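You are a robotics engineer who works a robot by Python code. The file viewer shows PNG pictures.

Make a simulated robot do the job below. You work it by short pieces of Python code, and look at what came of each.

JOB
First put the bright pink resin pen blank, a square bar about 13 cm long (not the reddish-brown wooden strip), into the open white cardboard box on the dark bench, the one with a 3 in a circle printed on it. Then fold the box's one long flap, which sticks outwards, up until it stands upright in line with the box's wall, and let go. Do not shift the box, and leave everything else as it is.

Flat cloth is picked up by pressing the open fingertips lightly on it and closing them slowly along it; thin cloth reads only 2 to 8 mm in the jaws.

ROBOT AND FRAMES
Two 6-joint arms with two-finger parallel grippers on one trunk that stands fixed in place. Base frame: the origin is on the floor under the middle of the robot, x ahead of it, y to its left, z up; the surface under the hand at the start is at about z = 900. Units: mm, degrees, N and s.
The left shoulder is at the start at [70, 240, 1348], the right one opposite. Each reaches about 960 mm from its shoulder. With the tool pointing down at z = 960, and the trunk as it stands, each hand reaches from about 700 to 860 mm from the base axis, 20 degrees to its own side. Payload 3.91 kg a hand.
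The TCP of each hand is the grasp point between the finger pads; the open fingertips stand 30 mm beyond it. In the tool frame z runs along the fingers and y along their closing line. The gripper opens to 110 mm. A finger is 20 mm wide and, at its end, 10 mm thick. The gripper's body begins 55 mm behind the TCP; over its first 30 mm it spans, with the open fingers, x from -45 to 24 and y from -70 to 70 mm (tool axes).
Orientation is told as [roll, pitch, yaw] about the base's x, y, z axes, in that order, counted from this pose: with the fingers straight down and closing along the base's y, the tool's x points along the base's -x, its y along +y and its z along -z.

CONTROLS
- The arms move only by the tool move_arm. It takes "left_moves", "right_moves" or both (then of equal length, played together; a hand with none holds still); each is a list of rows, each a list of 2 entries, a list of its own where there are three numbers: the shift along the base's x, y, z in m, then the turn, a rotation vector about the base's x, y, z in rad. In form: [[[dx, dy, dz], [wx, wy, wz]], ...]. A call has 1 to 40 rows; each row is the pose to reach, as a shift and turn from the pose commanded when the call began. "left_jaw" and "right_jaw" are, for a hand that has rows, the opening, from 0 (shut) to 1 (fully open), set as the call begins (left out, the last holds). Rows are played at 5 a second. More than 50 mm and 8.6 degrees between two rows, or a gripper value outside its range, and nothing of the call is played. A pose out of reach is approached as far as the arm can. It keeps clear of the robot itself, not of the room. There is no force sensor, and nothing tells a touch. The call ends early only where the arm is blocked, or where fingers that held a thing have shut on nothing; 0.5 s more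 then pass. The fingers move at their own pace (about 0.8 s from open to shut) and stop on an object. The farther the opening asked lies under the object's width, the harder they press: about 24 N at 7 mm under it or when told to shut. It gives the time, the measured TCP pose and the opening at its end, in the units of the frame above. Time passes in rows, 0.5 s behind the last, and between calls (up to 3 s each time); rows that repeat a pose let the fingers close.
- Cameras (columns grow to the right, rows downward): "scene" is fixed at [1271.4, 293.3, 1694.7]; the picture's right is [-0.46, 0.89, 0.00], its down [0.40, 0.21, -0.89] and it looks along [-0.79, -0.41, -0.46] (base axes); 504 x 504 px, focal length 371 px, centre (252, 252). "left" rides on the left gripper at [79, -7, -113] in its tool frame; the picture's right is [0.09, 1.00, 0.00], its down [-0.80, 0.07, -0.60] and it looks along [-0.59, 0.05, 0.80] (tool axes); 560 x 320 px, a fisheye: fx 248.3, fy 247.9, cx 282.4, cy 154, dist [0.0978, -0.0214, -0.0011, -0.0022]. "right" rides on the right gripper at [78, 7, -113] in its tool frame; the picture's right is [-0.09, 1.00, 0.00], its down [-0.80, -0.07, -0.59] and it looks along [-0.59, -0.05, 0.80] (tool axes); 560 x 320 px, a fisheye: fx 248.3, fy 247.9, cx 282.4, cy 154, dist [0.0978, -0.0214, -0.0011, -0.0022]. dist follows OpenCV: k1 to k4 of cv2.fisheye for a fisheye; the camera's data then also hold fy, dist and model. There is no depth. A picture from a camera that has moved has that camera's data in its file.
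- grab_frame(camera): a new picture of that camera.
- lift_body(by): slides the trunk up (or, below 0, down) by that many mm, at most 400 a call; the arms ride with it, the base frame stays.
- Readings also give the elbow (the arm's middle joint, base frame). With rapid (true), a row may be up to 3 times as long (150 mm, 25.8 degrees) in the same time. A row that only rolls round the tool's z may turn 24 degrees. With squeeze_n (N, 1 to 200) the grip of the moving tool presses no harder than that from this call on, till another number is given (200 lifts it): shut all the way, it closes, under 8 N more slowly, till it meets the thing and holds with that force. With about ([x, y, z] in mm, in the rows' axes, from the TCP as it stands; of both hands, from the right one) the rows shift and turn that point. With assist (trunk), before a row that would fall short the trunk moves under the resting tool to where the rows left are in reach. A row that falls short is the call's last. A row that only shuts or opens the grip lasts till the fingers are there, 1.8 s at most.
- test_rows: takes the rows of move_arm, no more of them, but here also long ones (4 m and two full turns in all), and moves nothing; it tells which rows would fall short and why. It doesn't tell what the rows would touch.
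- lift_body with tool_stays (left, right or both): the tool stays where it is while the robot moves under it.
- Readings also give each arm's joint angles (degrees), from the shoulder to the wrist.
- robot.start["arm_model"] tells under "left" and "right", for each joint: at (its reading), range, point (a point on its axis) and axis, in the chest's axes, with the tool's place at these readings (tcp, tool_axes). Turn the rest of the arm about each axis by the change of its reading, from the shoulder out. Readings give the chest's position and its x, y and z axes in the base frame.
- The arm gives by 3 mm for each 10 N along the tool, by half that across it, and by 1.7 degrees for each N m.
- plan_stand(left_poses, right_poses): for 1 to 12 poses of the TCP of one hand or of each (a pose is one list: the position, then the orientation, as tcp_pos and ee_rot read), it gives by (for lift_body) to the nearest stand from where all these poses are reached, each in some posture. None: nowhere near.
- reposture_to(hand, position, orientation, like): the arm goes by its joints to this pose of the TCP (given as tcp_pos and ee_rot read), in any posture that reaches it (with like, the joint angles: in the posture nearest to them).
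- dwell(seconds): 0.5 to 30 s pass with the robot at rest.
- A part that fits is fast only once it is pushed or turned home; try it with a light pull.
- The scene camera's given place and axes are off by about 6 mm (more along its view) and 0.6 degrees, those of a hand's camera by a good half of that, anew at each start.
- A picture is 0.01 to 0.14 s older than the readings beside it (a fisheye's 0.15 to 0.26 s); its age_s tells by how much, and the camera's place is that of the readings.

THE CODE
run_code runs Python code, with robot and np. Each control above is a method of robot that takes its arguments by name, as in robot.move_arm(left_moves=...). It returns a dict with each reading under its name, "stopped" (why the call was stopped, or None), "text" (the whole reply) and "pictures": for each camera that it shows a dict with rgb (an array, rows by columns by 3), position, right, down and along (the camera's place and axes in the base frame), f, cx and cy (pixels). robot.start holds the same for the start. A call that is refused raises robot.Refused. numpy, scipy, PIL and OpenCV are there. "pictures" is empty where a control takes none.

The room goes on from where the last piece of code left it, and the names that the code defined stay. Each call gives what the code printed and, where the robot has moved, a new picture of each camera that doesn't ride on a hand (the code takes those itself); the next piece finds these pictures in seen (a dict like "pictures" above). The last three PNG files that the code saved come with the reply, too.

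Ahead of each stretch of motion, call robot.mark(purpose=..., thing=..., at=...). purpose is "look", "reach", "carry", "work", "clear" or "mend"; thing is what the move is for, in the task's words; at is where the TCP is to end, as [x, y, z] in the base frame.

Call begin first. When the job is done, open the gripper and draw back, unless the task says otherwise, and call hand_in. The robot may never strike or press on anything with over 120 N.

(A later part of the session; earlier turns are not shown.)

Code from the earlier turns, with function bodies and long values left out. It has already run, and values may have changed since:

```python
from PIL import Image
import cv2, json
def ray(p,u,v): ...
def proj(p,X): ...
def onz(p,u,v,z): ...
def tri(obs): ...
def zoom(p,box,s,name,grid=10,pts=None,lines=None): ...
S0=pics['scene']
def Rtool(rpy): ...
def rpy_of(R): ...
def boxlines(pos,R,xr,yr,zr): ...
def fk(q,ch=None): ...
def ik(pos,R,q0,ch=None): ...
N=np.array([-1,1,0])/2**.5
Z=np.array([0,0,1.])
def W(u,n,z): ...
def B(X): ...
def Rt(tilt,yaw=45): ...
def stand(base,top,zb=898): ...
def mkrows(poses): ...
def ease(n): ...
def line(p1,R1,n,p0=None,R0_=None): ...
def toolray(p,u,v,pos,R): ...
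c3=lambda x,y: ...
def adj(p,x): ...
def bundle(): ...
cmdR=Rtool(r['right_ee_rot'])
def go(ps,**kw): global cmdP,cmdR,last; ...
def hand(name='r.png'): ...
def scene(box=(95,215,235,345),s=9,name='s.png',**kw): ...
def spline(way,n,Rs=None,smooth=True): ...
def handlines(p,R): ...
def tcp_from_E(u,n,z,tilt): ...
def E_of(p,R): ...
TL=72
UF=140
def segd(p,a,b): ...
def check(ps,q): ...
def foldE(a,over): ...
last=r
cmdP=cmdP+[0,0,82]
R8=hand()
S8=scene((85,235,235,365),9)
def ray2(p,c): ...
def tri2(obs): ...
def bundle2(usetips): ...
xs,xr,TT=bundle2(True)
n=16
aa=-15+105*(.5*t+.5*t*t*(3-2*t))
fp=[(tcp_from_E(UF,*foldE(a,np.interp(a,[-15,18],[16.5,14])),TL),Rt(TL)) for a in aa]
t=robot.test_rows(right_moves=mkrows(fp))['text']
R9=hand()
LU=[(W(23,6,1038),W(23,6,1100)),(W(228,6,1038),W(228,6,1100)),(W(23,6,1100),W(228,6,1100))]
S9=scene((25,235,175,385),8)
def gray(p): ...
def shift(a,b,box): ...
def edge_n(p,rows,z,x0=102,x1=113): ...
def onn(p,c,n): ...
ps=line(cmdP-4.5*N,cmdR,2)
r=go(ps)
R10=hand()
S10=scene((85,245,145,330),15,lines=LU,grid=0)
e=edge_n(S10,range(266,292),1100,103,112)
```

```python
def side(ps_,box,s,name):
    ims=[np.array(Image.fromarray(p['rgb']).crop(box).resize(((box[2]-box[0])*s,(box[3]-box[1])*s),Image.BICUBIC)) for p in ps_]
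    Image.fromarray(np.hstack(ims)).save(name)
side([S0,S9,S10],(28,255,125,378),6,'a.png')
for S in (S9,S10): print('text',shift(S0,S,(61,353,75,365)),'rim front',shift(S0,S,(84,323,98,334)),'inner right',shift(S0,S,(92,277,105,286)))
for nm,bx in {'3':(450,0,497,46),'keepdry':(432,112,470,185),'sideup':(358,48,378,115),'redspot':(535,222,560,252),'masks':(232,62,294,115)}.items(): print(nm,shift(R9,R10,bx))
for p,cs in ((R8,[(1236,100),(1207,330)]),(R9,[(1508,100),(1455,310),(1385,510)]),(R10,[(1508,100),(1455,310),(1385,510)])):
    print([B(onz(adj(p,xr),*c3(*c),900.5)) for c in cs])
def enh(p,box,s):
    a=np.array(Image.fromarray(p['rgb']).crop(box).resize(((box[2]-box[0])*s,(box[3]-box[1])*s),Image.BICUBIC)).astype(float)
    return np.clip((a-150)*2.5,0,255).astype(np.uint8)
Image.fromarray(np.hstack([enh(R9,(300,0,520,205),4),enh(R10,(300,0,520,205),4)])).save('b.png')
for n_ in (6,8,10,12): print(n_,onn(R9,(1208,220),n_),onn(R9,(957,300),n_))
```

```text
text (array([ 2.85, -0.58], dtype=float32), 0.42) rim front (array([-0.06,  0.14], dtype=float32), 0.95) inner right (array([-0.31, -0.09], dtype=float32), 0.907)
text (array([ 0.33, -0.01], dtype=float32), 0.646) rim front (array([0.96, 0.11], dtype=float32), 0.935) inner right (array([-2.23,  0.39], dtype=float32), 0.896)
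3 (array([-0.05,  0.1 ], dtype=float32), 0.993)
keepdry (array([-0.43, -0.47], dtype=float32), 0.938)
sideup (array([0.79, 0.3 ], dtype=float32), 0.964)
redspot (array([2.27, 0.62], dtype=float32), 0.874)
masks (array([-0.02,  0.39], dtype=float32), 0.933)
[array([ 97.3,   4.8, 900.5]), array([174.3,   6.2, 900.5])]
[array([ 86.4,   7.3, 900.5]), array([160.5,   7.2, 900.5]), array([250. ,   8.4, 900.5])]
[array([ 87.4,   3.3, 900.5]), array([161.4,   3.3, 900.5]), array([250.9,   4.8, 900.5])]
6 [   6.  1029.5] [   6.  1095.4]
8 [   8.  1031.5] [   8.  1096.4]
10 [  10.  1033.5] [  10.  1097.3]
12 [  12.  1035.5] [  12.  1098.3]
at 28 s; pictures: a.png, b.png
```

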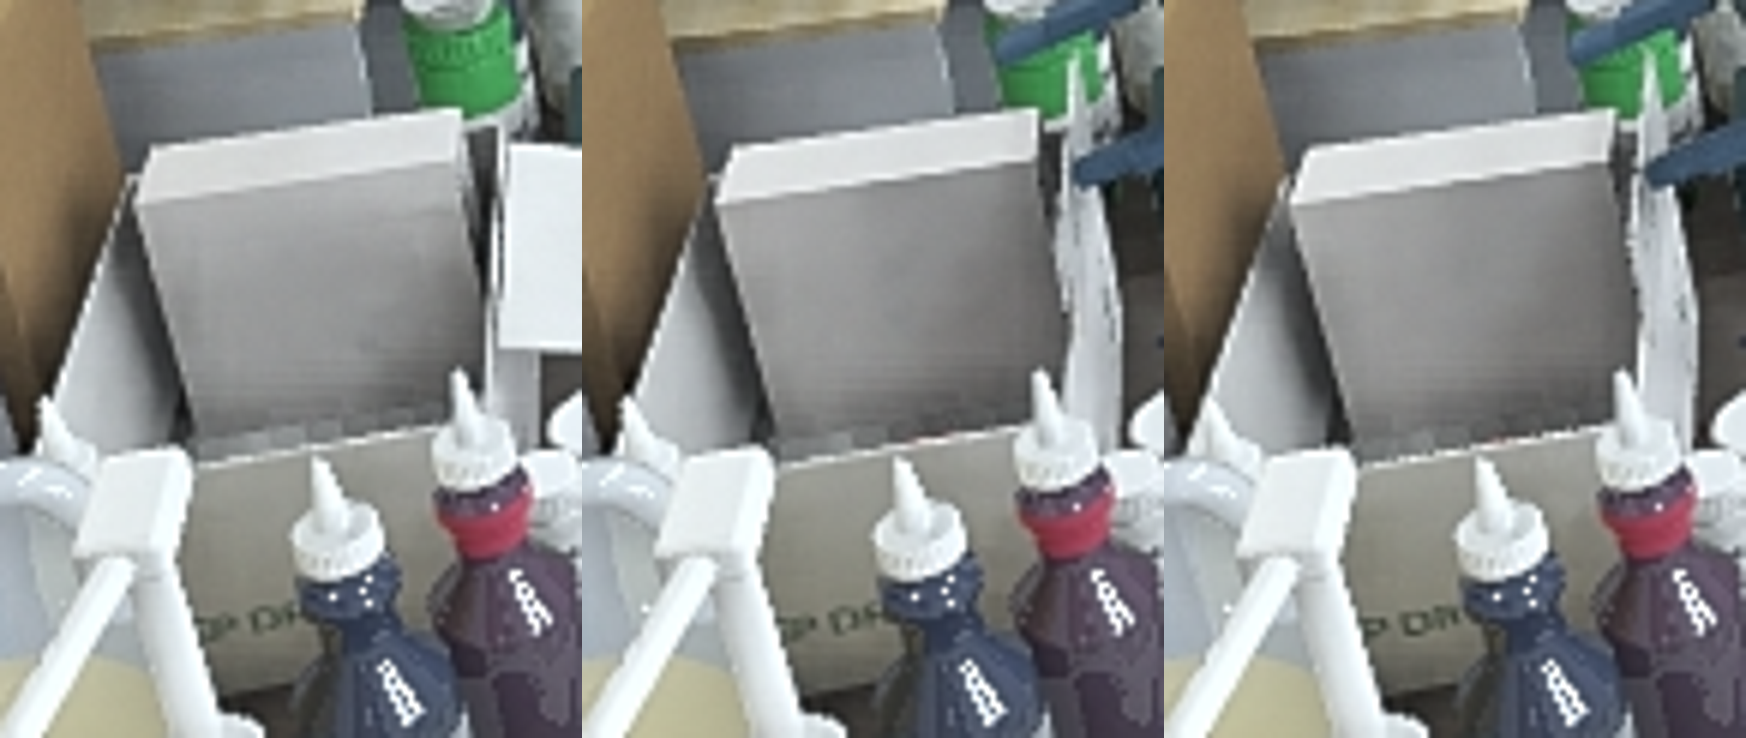

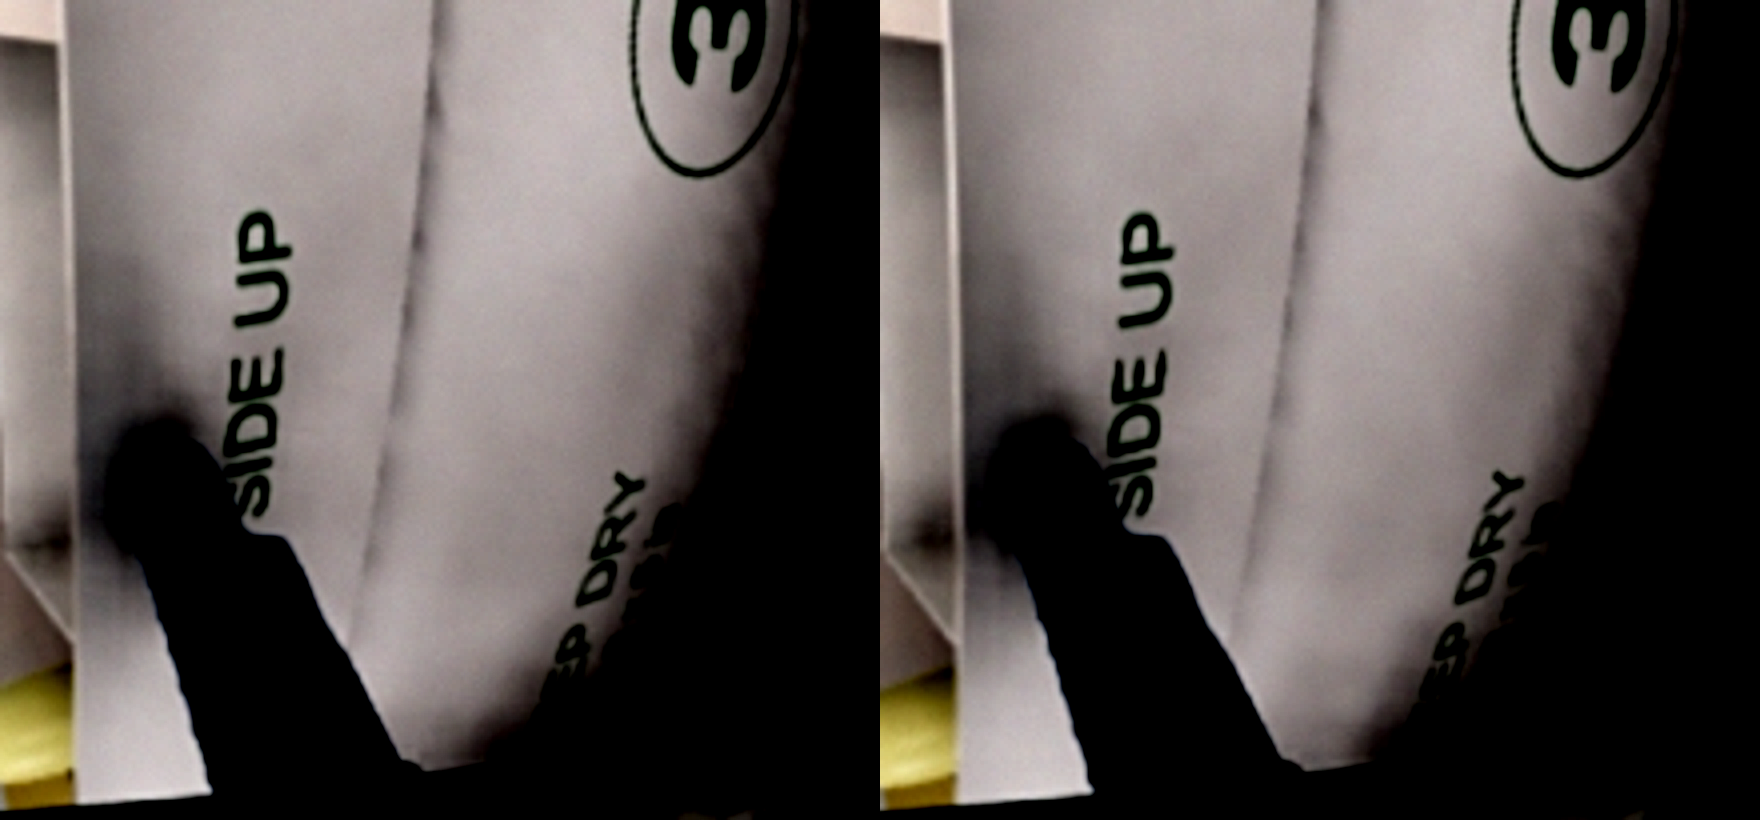

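```python
ch=np.array(last['chest position'])
ps=spline([cmdP,cmdP+30*N+4*Z,cmdP+120*N+70*Z],8,[cmdR]*3)
check(ps,np.array(last['right_joint angles']))
t=robot.test_rows(right_moves=mkrows(ps))['text'];print(t);assert t.startswith('every')
robot.mark(purpose='clear',thing="the box's long flap",at=ps[-1][0].round(1).tolist())
r=go(ps)
R11=hand();S11=scene((85,245,145,330),15,lines=LU,grid=0)
e=edge_n(S11,range(266,292),1098,103,112);print('flap top inner n',np.median(e[:,1]),e[::3].tolist())
e=edge_n(S10,range(266,292),1098,103,112);print('before',np.median(e[:,1]))
print('box left',shift(S0,S11,(32,272,75,335)),'inner top',shift(S0,S11,(48,268,100,290)))
side([S0,S11],(0,170,250,440),3,'a.png')
```

```text
[ 140.    30.3 1129.4] E [ 140.    12.5 1086.8] [  4.  32.   0. 106. -25. -64. -31.] 0.0 step 11 0.0 funnel 52
[ 140.    46.7 1132. ] E [ 140.    28.9 1089.5] [  2.  32.   0. 109. -26. -66. -31.] 0.0 step 17 0.0 funnel 60
[ 140.    65.3 1137.3] E [ 140.    47.6 1094.7] [  1.  31.   0. 112. -26. -68. -31.] 0.0 step 19 0.0 funnel 69
[ 140.    85.  1146.7] E [ 140.    67.3 1104.1] [ -0.  31.   0. 116. -27. -70. -32.] 0.0 step 22 0.0 funnel 79
[ 140.   103.8 1159.7] E [ 140.    86.1 1117.2] [ -1.  30.   0. 120. -27. -73. -34.] 0.0 step 23 0.0 funnel 89
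[ 140.   119.8 1174.6] E [ 140.   102.1 1132.1] [ -1.  30.   0. 124. -27. -76. -35.] 0.0 step 22 0.0 funnel 97
[ 140.   131.9 1188.7] E [ 140.   114.2 1146.1] [ -1.  29.   0. 127. -27. -79. -37.] 0.0 step 19 0.0 funnel 103
[ 140.   139.2 1198.6] E [ 140.   121.5 1156. ] [ -1.  29.   0. 128. -27. -80. -38.] 0.0 step 12 0.0 funnel 106
every row is in reach
stopped None
time_s: 30.2
right_tcp_pos: [510.4, -462.0, 1199.3]
right_ee_rot: [-71.9, 0.0, 45.0]
right_opening: 69.4
right_joint angles: [-1.0, 28.4, 0.0, 129.0, -27.1, -80.8, -39.0]
right_elbow: [85.8, -432.6, 1079.6]
right joints allow a turn about the tool's z of: [210.0, -130.0]
trunk travel left (down, up): [-935.0, 5.0]
chest position: [3.3, 0.4, 1438.5]
chest axes: [[1.0, 0.0, -0.0021], [0.0, 1.0, -0.0001], [0.0021, 0.0001, 1.0]]
box coords [ 142.2  140.2 1199.3] aim [ 140.   139.2 1198.6] elbow [-137.2  461.2 1079.6]
flap top inner n 3.6500000000000004 [[49.5, 4.3], [70.8, 4.8], [91.2, 4.8], [110.8, 3.5], [130.3, 4.1], [149.0, 3.6], [167.1, 2.8], [184.9, 2.8], [202.4, 3.3]]
before 3.7
box left (array([-1.5,  0.1], dtype=float32), 0.941) inner top (array([-1.26, -0.01], dtype=float32), 0.934)
at 30 s; pictures: scene, r.png, s.png, a.png
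```

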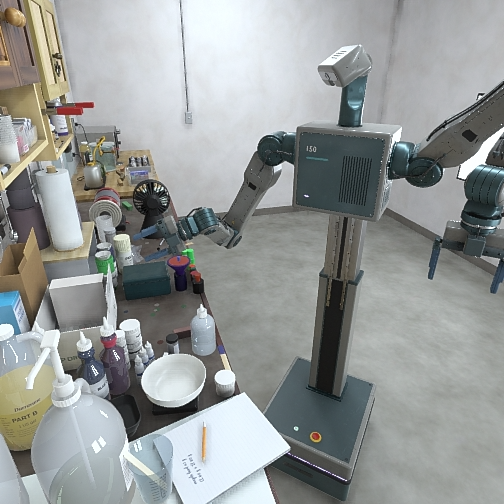

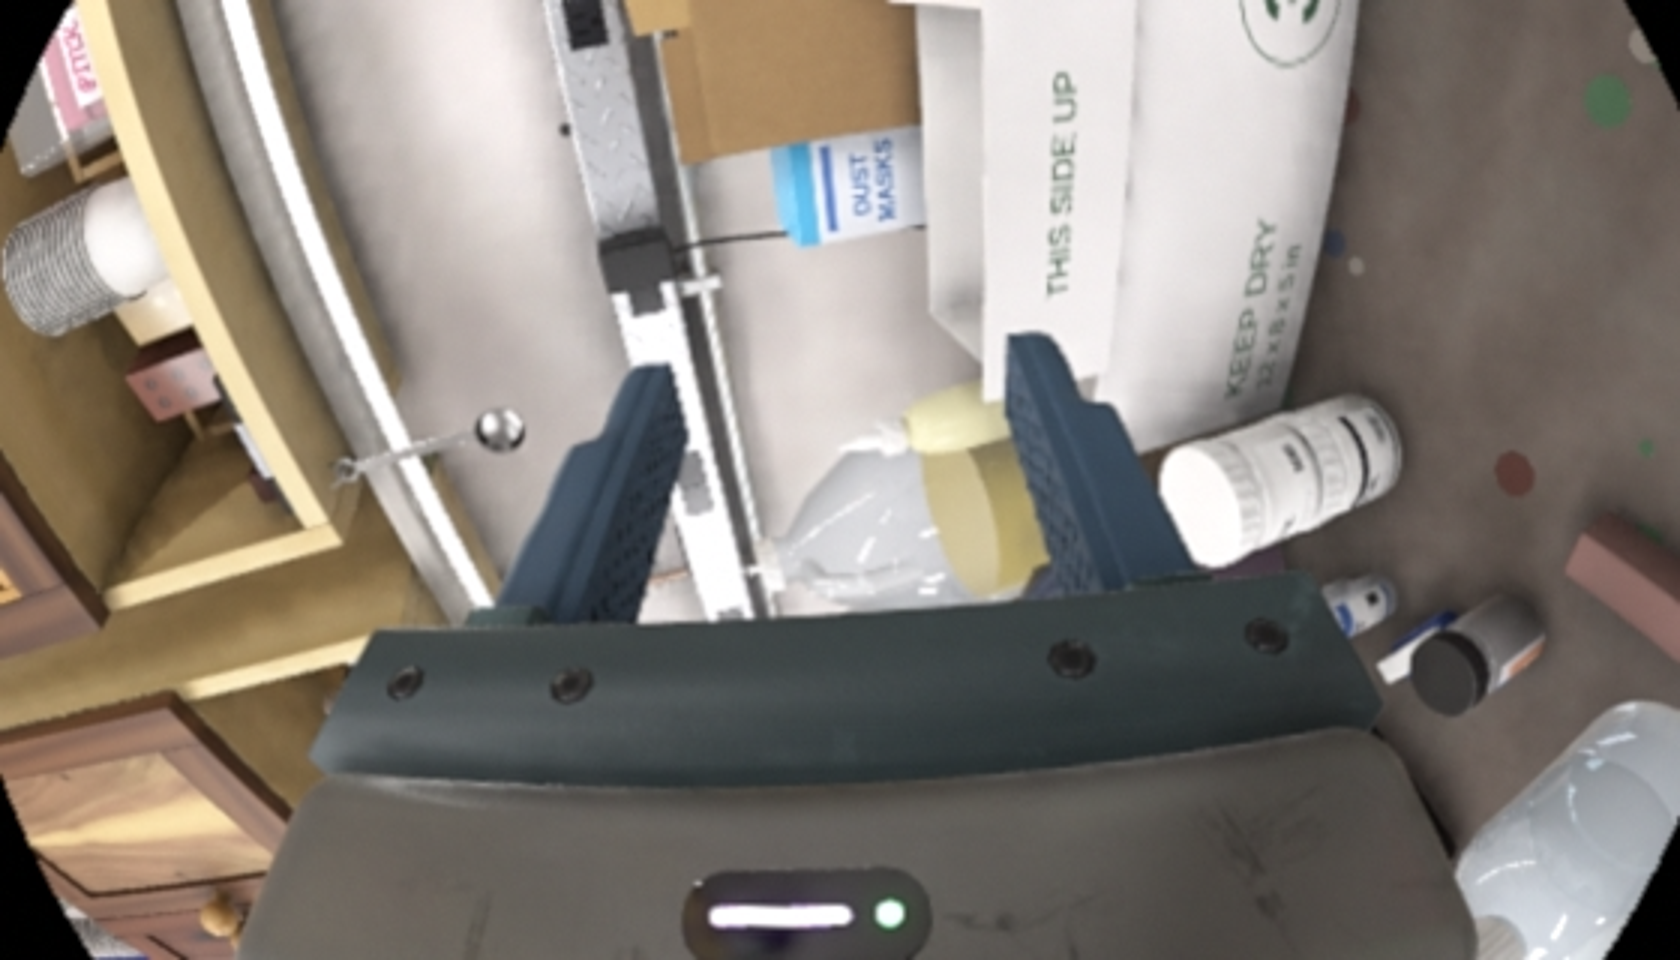

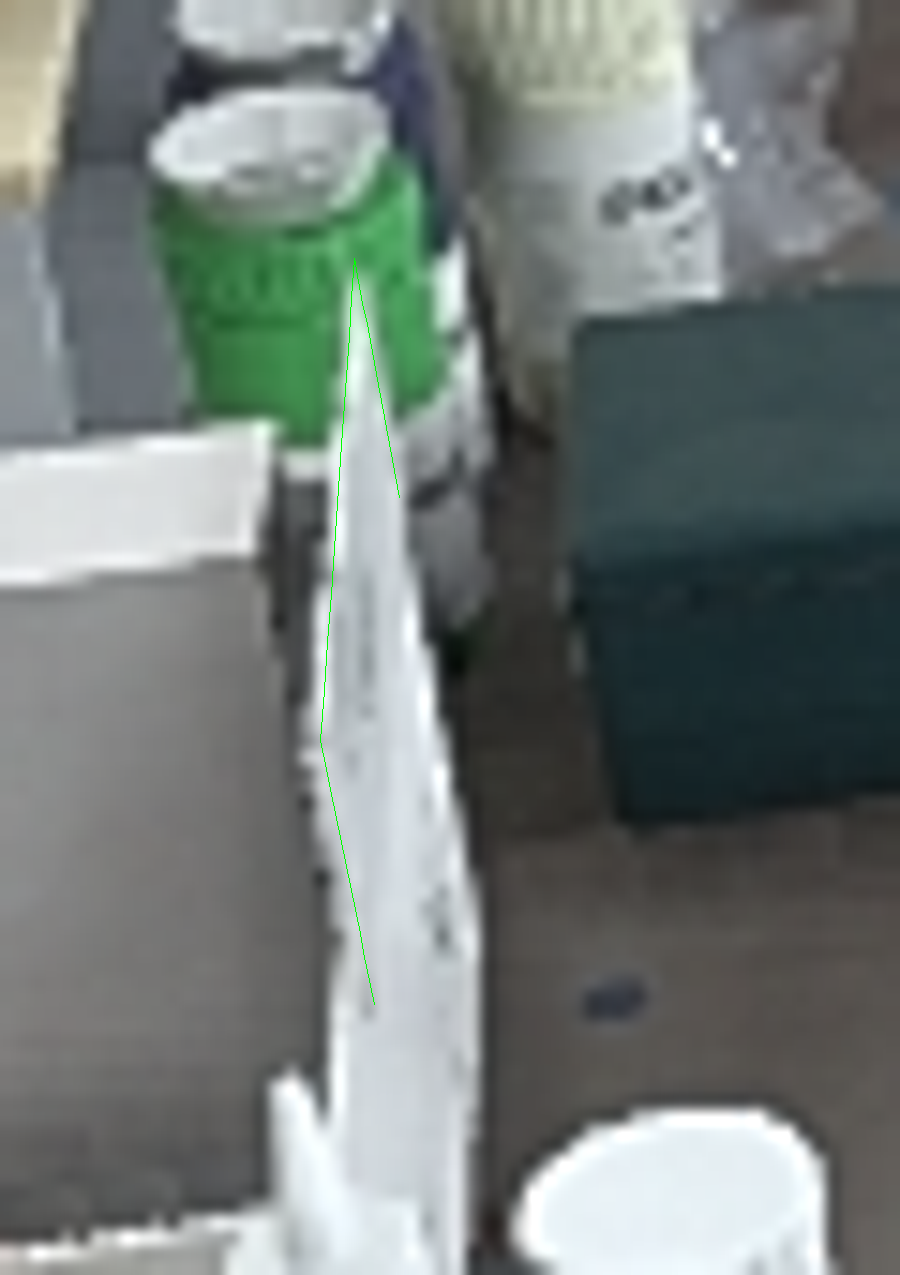

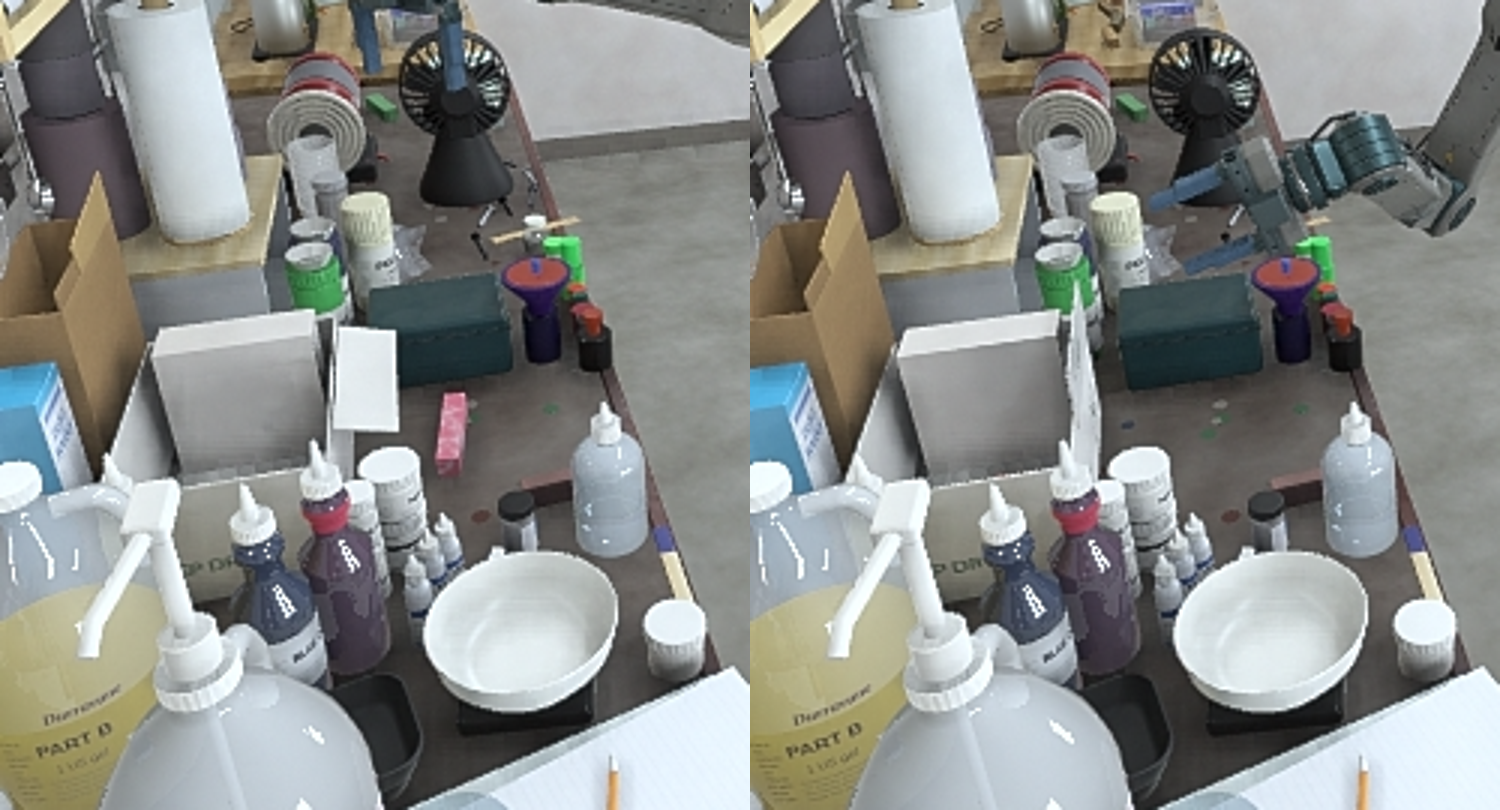

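Request:
hand_in()

```text
Handed in.
```

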